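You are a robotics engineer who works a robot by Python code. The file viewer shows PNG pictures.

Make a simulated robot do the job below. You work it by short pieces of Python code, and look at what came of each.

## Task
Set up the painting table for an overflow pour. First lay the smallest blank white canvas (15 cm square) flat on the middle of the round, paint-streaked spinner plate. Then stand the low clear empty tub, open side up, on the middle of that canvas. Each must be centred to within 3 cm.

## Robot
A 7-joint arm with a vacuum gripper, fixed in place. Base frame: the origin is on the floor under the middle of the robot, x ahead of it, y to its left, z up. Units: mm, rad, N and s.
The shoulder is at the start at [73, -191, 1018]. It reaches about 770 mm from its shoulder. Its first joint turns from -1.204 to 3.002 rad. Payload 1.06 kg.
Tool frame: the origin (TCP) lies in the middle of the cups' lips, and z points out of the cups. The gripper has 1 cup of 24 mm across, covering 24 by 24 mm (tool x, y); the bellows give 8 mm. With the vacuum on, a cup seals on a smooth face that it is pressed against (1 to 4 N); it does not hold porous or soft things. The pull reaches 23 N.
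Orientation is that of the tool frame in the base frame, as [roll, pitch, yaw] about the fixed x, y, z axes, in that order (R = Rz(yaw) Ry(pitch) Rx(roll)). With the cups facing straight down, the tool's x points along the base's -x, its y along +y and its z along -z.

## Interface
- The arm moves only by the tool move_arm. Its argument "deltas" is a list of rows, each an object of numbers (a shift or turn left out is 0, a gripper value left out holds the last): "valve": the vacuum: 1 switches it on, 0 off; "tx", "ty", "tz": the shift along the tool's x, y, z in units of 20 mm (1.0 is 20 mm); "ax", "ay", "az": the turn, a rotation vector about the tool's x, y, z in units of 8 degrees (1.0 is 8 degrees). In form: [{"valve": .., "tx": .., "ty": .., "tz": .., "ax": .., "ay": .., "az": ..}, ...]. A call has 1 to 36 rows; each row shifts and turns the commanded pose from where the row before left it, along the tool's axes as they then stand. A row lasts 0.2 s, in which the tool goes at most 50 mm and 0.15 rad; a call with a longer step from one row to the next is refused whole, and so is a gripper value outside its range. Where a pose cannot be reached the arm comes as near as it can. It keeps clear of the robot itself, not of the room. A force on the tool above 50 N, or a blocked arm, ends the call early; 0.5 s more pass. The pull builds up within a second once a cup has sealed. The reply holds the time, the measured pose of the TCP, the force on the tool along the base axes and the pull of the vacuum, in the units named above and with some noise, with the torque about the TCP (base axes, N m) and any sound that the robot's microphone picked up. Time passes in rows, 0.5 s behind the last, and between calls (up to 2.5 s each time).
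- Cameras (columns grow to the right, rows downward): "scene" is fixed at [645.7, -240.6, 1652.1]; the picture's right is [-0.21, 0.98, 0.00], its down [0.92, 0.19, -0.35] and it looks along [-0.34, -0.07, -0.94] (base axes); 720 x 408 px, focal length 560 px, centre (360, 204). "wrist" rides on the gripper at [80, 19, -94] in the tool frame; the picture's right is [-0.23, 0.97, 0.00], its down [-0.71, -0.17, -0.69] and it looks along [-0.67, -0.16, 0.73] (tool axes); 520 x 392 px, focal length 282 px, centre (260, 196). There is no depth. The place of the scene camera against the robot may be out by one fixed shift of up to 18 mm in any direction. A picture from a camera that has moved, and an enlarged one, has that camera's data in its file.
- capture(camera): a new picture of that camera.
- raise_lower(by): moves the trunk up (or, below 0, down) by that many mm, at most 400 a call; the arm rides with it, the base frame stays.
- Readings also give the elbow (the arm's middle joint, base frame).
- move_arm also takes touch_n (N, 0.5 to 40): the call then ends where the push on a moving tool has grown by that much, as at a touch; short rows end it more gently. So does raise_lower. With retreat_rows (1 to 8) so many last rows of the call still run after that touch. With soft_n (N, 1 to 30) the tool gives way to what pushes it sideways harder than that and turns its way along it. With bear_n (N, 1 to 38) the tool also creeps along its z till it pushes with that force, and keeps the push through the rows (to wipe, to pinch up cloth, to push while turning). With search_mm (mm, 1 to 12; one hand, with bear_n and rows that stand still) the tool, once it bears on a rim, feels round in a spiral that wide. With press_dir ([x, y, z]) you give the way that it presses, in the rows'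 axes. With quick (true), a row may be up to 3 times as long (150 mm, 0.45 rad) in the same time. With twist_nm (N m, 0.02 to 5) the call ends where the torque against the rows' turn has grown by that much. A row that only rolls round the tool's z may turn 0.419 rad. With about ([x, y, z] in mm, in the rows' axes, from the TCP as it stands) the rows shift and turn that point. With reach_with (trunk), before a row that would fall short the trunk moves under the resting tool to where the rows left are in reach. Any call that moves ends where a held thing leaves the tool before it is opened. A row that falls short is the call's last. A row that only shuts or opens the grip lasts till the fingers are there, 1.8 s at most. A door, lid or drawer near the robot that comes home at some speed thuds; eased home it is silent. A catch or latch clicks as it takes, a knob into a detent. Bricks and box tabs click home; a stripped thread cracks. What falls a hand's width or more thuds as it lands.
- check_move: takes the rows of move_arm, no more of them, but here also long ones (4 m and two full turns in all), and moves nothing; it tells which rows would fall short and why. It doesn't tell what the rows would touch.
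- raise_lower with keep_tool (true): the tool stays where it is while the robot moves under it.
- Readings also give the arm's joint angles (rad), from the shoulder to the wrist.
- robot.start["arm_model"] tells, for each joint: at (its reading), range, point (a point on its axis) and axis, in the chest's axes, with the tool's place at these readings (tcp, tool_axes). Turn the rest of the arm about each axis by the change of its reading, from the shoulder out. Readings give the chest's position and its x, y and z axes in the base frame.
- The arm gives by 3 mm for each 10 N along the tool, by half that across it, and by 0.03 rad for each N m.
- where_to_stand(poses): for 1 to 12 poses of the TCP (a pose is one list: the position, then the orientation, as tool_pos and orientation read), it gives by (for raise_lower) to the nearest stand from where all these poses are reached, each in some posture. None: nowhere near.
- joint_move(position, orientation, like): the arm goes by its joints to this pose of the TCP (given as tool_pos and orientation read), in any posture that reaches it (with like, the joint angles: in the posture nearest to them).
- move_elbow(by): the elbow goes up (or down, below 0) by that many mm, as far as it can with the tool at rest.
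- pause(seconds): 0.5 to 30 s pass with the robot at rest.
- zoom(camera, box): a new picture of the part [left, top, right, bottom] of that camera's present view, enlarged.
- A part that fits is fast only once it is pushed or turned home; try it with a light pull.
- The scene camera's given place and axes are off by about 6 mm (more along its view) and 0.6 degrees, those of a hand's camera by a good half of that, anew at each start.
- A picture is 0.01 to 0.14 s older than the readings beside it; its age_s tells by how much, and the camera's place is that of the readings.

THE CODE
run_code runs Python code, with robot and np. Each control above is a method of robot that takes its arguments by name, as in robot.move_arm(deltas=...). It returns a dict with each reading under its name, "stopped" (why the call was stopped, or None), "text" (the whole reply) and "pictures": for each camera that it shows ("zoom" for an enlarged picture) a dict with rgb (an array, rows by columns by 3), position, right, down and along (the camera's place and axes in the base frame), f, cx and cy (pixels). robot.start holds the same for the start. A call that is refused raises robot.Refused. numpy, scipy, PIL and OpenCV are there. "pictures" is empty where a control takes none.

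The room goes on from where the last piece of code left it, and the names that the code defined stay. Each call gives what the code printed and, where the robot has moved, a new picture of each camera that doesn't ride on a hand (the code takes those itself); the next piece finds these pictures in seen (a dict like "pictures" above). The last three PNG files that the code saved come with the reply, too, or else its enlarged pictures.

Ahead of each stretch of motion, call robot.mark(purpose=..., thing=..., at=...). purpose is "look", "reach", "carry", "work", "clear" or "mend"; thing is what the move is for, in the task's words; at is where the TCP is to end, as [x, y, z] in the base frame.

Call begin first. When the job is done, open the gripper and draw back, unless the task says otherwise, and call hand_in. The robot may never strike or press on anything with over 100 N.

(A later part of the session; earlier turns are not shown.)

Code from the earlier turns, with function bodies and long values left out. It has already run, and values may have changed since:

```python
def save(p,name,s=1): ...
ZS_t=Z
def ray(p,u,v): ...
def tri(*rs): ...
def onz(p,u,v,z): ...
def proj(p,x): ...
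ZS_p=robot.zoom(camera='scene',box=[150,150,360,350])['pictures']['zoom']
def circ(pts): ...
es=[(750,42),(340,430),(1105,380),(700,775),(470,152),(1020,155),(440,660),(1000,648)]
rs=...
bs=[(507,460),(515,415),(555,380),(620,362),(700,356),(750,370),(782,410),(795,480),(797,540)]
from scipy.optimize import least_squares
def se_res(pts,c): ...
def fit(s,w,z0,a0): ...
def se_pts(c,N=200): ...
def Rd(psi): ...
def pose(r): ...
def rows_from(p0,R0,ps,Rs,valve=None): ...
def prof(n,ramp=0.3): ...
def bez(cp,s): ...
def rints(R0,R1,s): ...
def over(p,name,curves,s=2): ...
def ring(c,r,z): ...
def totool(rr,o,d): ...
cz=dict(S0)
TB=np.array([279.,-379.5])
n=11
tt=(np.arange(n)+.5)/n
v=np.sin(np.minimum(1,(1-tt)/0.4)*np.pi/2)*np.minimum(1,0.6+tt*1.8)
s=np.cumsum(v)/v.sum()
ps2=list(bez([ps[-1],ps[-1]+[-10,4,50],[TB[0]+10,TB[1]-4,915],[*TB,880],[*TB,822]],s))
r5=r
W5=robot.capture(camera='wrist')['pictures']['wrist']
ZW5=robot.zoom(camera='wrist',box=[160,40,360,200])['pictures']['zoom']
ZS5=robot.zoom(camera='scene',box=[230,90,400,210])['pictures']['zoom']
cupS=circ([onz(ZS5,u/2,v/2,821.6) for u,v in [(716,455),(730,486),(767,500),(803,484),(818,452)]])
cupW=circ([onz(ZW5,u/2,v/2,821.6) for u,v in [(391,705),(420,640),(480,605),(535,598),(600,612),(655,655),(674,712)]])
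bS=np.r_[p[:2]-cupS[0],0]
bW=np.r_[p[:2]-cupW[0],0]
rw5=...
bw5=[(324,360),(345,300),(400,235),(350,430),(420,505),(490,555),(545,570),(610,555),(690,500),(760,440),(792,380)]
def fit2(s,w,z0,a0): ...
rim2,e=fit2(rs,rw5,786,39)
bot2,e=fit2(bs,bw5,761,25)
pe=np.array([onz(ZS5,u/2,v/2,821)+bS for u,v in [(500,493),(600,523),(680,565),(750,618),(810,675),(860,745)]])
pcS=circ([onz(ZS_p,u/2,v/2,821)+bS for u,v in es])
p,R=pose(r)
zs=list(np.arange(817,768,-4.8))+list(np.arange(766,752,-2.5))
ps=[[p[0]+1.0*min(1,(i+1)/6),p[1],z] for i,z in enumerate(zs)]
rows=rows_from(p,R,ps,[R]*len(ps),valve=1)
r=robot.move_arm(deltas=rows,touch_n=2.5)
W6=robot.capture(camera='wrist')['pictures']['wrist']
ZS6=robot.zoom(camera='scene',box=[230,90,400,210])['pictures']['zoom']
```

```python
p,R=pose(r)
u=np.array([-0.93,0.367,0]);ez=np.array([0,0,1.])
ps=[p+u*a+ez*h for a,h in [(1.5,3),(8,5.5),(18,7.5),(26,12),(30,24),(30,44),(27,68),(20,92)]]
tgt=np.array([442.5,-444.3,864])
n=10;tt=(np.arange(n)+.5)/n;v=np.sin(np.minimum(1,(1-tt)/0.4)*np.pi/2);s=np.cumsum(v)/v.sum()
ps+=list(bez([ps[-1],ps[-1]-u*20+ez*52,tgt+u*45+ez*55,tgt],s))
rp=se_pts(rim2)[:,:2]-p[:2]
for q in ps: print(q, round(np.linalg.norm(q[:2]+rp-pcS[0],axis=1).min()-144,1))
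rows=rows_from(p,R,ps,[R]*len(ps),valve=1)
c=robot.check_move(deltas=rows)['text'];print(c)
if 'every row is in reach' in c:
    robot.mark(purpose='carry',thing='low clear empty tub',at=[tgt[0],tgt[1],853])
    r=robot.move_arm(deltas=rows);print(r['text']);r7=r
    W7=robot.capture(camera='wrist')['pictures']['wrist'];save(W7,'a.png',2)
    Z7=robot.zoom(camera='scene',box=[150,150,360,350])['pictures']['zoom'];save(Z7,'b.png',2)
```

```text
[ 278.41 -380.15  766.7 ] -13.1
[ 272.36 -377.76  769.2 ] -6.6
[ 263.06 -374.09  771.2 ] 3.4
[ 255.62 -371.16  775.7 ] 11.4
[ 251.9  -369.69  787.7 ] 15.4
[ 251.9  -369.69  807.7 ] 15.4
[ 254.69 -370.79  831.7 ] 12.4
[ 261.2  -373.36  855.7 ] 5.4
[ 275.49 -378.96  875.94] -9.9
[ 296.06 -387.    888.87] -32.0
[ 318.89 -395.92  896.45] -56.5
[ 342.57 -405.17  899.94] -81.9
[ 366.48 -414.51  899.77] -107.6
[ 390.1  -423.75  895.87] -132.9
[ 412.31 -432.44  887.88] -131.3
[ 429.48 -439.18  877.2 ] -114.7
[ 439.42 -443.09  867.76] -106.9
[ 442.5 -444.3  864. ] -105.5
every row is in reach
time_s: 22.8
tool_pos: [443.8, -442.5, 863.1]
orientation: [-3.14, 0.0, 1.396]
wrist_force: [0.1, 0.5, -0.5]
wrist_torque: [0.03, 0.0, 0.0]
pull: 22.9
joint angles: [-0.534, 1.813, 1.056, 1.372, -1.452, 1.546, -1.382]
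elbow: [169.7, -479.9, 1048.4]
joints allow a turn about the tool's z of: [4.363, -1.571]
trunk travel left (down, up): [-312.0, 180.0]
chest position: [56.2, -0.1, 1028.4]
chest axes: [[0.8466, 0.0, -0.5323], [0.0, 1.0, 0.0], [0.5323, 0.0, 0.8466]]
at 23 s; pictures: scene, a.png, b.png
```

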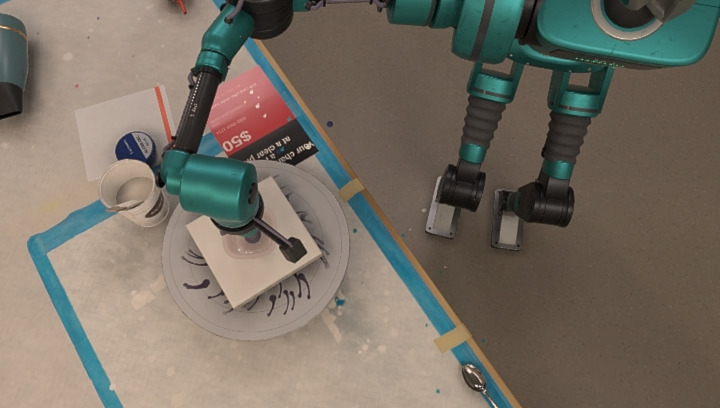

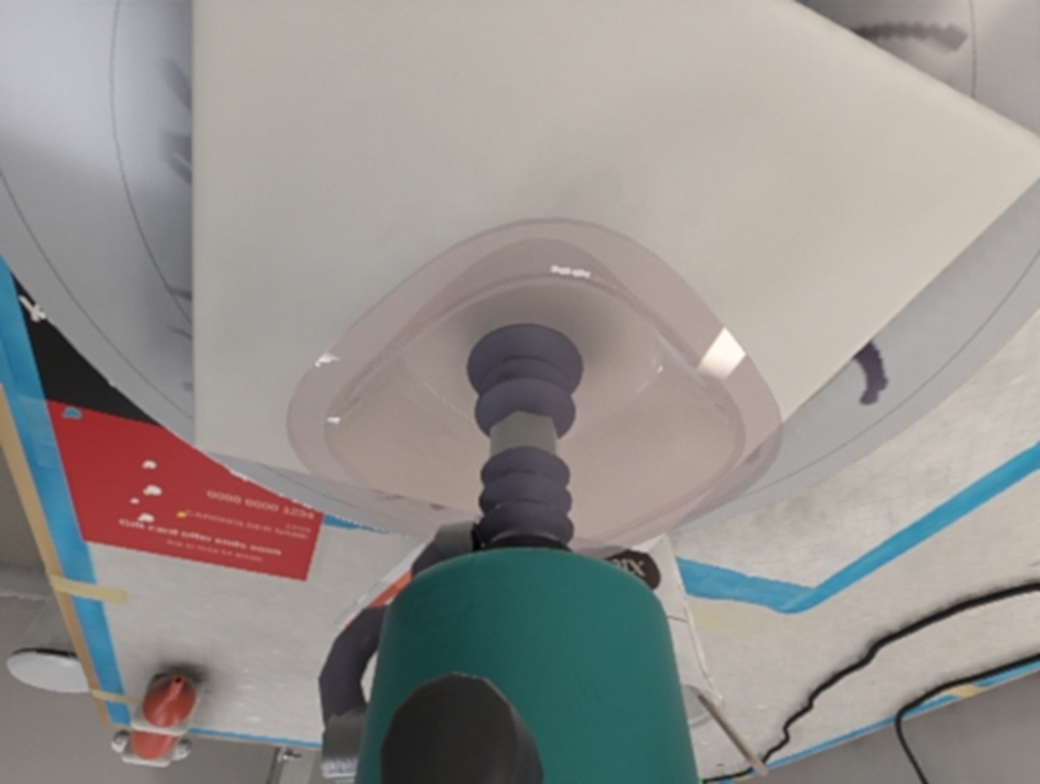

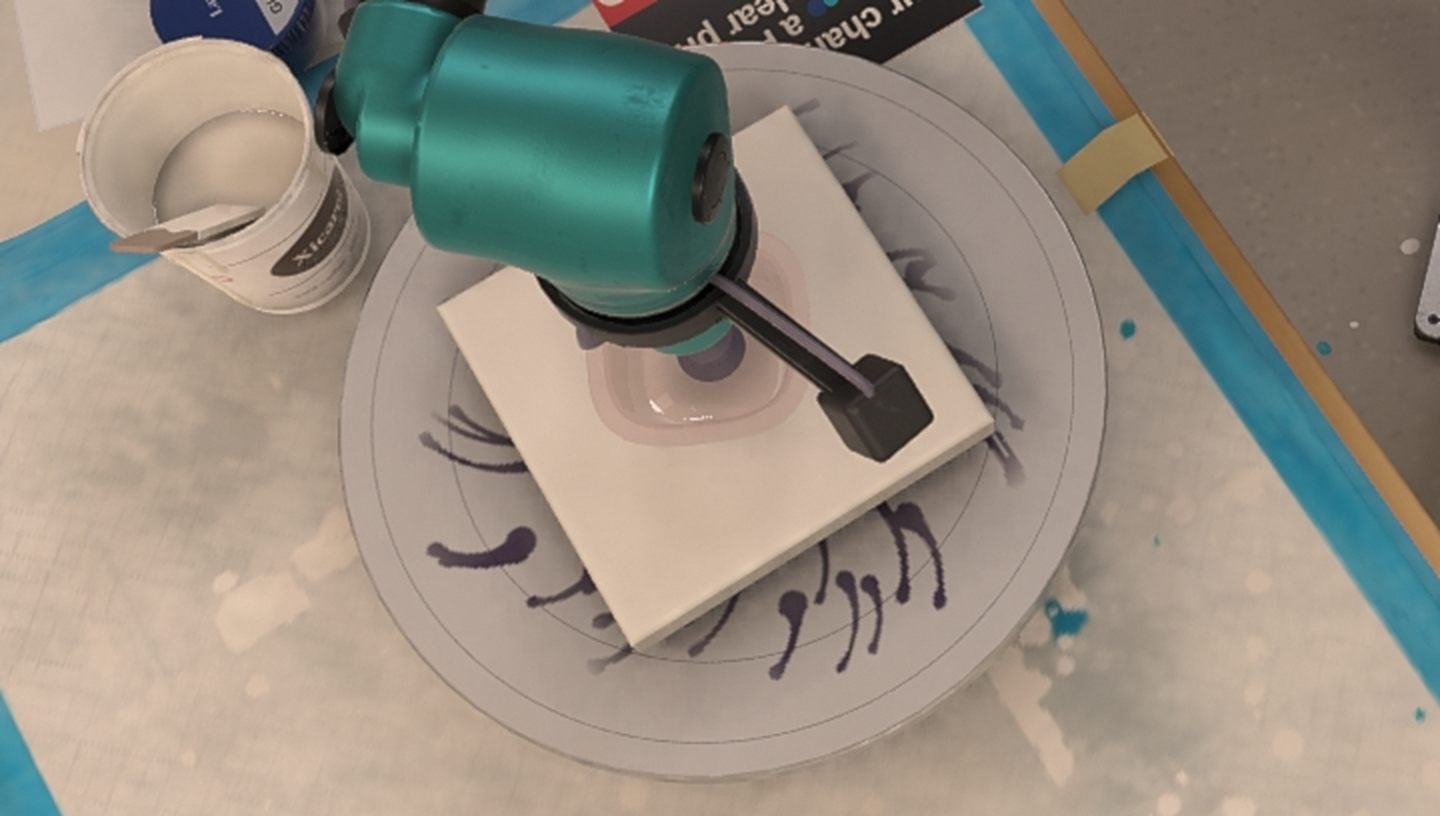

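```python
cs=np.array([onz(Z7,a/2,b/2,850.3) for a,b in [(787,105),(995,421),(634,644),(437,307)]]);CC=cs.mean(0);print('canvas',CC)
tp=np.array([onz(Z7,a/2,b/2,863.1+24.4) for a,b in [(587,365),(595,412),(625,439),(680,446),(750,437),(795,410),(808,310),(802,265),(770,234)]])
f=least_squares(lambda c:se_res(tp,[c[0],c[1],39.3,39.4,c[2],3.24]),[443,-444,0.32]);print('tub',f.x)
d=np.clip(CC[:2]-f.x[:2],-5,5);print(d)
p,R=pose(r)
ps=[p+np.r_[d*.5,-3.5],p+np.r_[d,-7]]+[p+np.r_[d,-k] for k in np.arange(9,22,2)]
r=robot.move_arm(deltas=rows_from(p,R,ps,[R]*len(ps),valve=1),touch_n=2.5);print(r['text']);r8=r
W8=robot.capture(camera='wrist')['pictures']['wrist'];save(W8,'a.png',2)
```

```text
canvas [ 442.17 -445.97  850.3 ]
tub [ 442.73 -444.58    0.31]
[-0.56 -1.39]
time_s: 24.4
tool_pos: [440.6, -445.4, 853.3]
orientation: [-3.14, 0.0, 1.394]
wrist_force: [0.5, 0.5, 0.7]
wrist_torque: [0.01, -0.02, -0.04]
pull: 22.7
joint angles: [-0.546, 1.806, 1.042, 1.379, -1.454, 1.52, -1.384]
elbow: [164.3, -478.0, 1047.4]
joints allow a turn about the tool's z of: [4.363, -1.571]
trunk travel left (down, up): [-313.0, 180.0]
chest position: [56.1, -0.1, 1028.4]
chest axes: [[0.8466, 0.0, -0.5322], [0.0, 1.0, 0.0], [0.5322, 0.0, 0.8466]]
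stopped in row 5: the force on the tool changed by as much as was asked; the commanded pose now lies on the row's line, as far along as the tool got
at 24 s; pictures: scene, a.png
```

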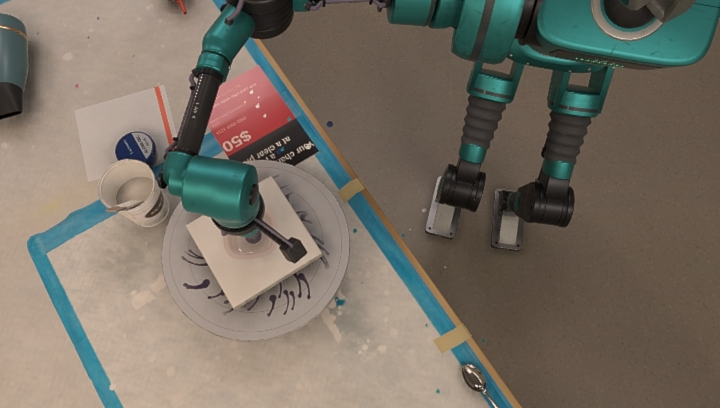

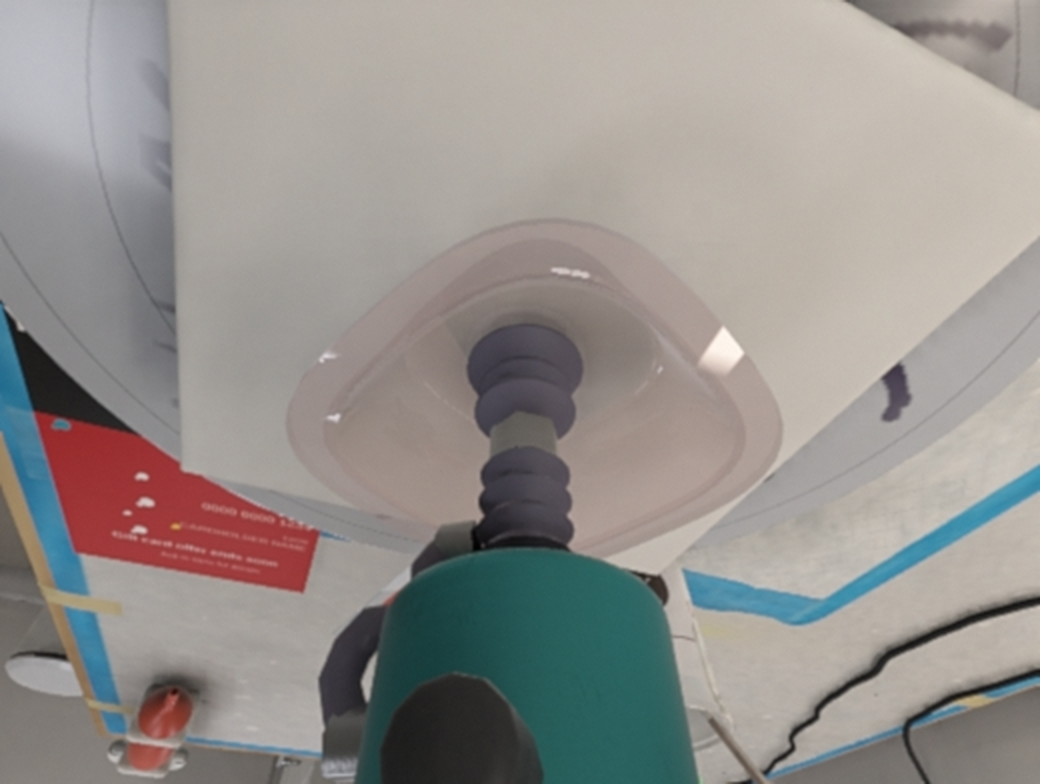

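```python
p,R=pose(r)
end=np.array([380,-410,1010.])
ps=[p,p,p+ez*3,p+ez*12,p+ez*28,p+ez*50]
n=7;tt=(np.arange(n)+.5)/n;v=np.sin(np.minimum(1,(1-tt)/0.55)*np.pi/2);s=np.cumsum(v)/v.sum()
ps+=list(bez([ps[-1],ps[-1]+ez*60,end],s))
rows=rows_from(p,R,ps,[R]*len(ps),valve=0)
c=robot.check_move(deltas=rows)['text'];print(c)
if 'every row is in reach' in c:
    robot.mark(purpose='clear',thing='low clear empty tub',at=list(end))
    r=robot.move_arm(deltas=rows);print(r['text'])
    W9=robot.capture(camera='wrist')['pictures']['wrist'];save(W9,'a.png',2)
    Z9=robot.zoom(camera='scene',box=[150,150,360,350])['pictures']['zoom'];save(Z9,'b.png',2)
```

```text
every row is in reach
time_s: 27.6
tool_pos: [381.5, -407.4, 1011.6]
orientation: [-3.14, 0.001, 1.394]
wrist_force: [-0.3, -0.2, 0.3]
wrist_torque: [0.0, 0.01, 0.02]
pull: 0.1
joint angles: [-0.143, 1.775, 1.134, 1.543, -1.414, 1.993, -1.222]
elbow: [138.2, -484.0, 1078.9]
joints allow a turn about the tool's z of: [4.189, -1.745]
trunk travel left (down, up): [-313.0, 180.0]
chest position: [56.1, -0.1, 1028.4]
chest axes: [[0.8466, 0.0, -0.5322], [0.0, 1.0, 0.0], [0.5322, 0.0, 0.8466]]
at 28 s; pictures: scene, a.png, b.png
```

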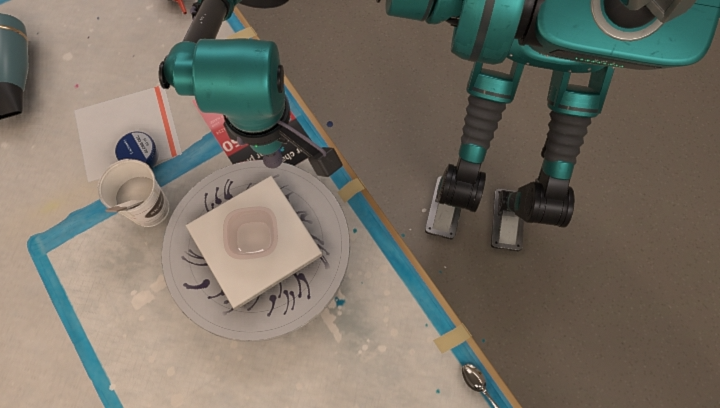

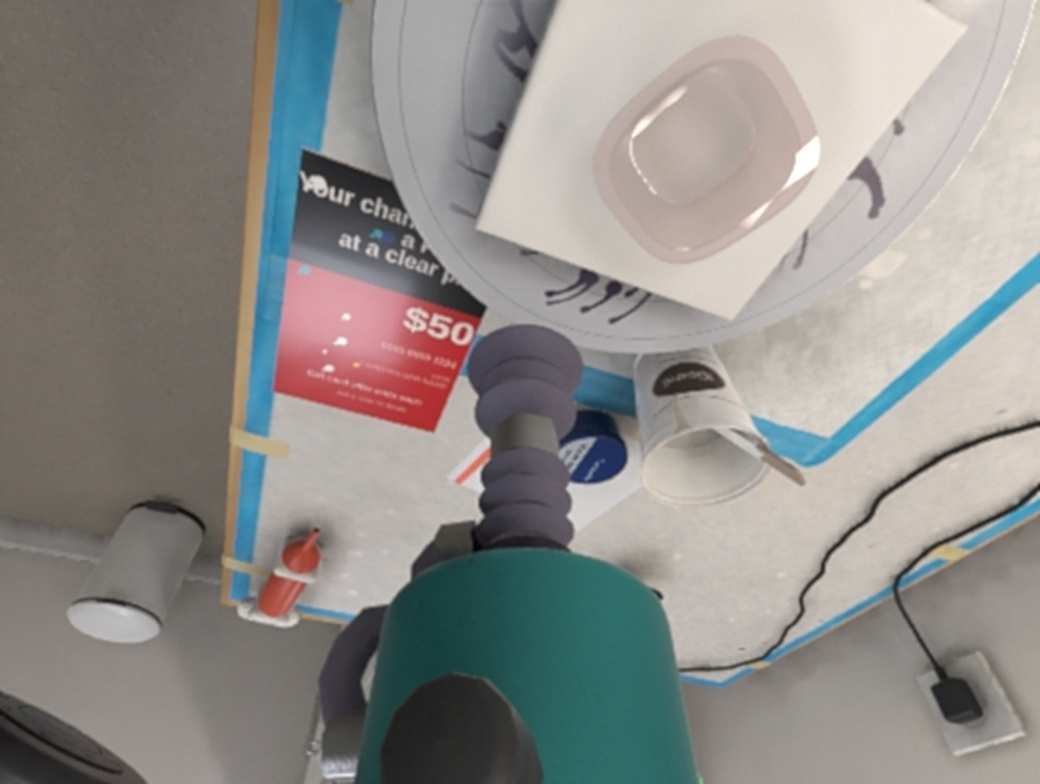

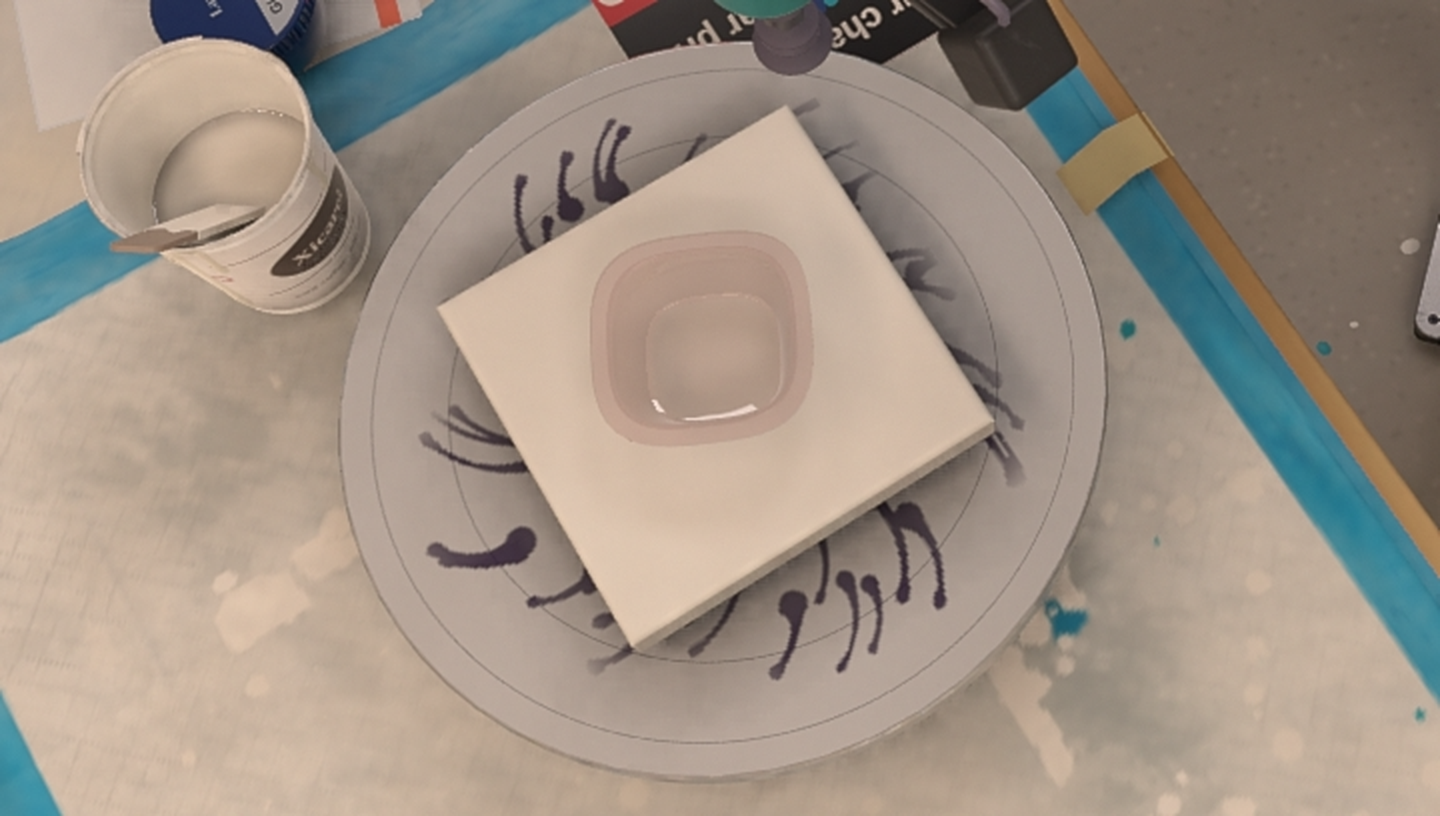

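```python
pc=circ([onz(Z9,a/2,b/2,821) for a,b in es])[0]
tb=onz(Z9,713/2,356/2,852)[:2];tr=onz(Z9,702/2,338/2,877.7)[:2]
print('canvas-plate',np.linalg.norm(CC[:2]-pc),'tub-canvas',np.linalg.norm(tb-CC[:2]),np.linalg.norm(tr-CC[:2]))
```

```text
canvas-plate 0.31587027727086137 tub-canvas 2.247845573009492 1.2780125340313857
at 28 s; pictures: none, as the robot has not moved
```

Request:
hand_in()

```text
Handed in.
```

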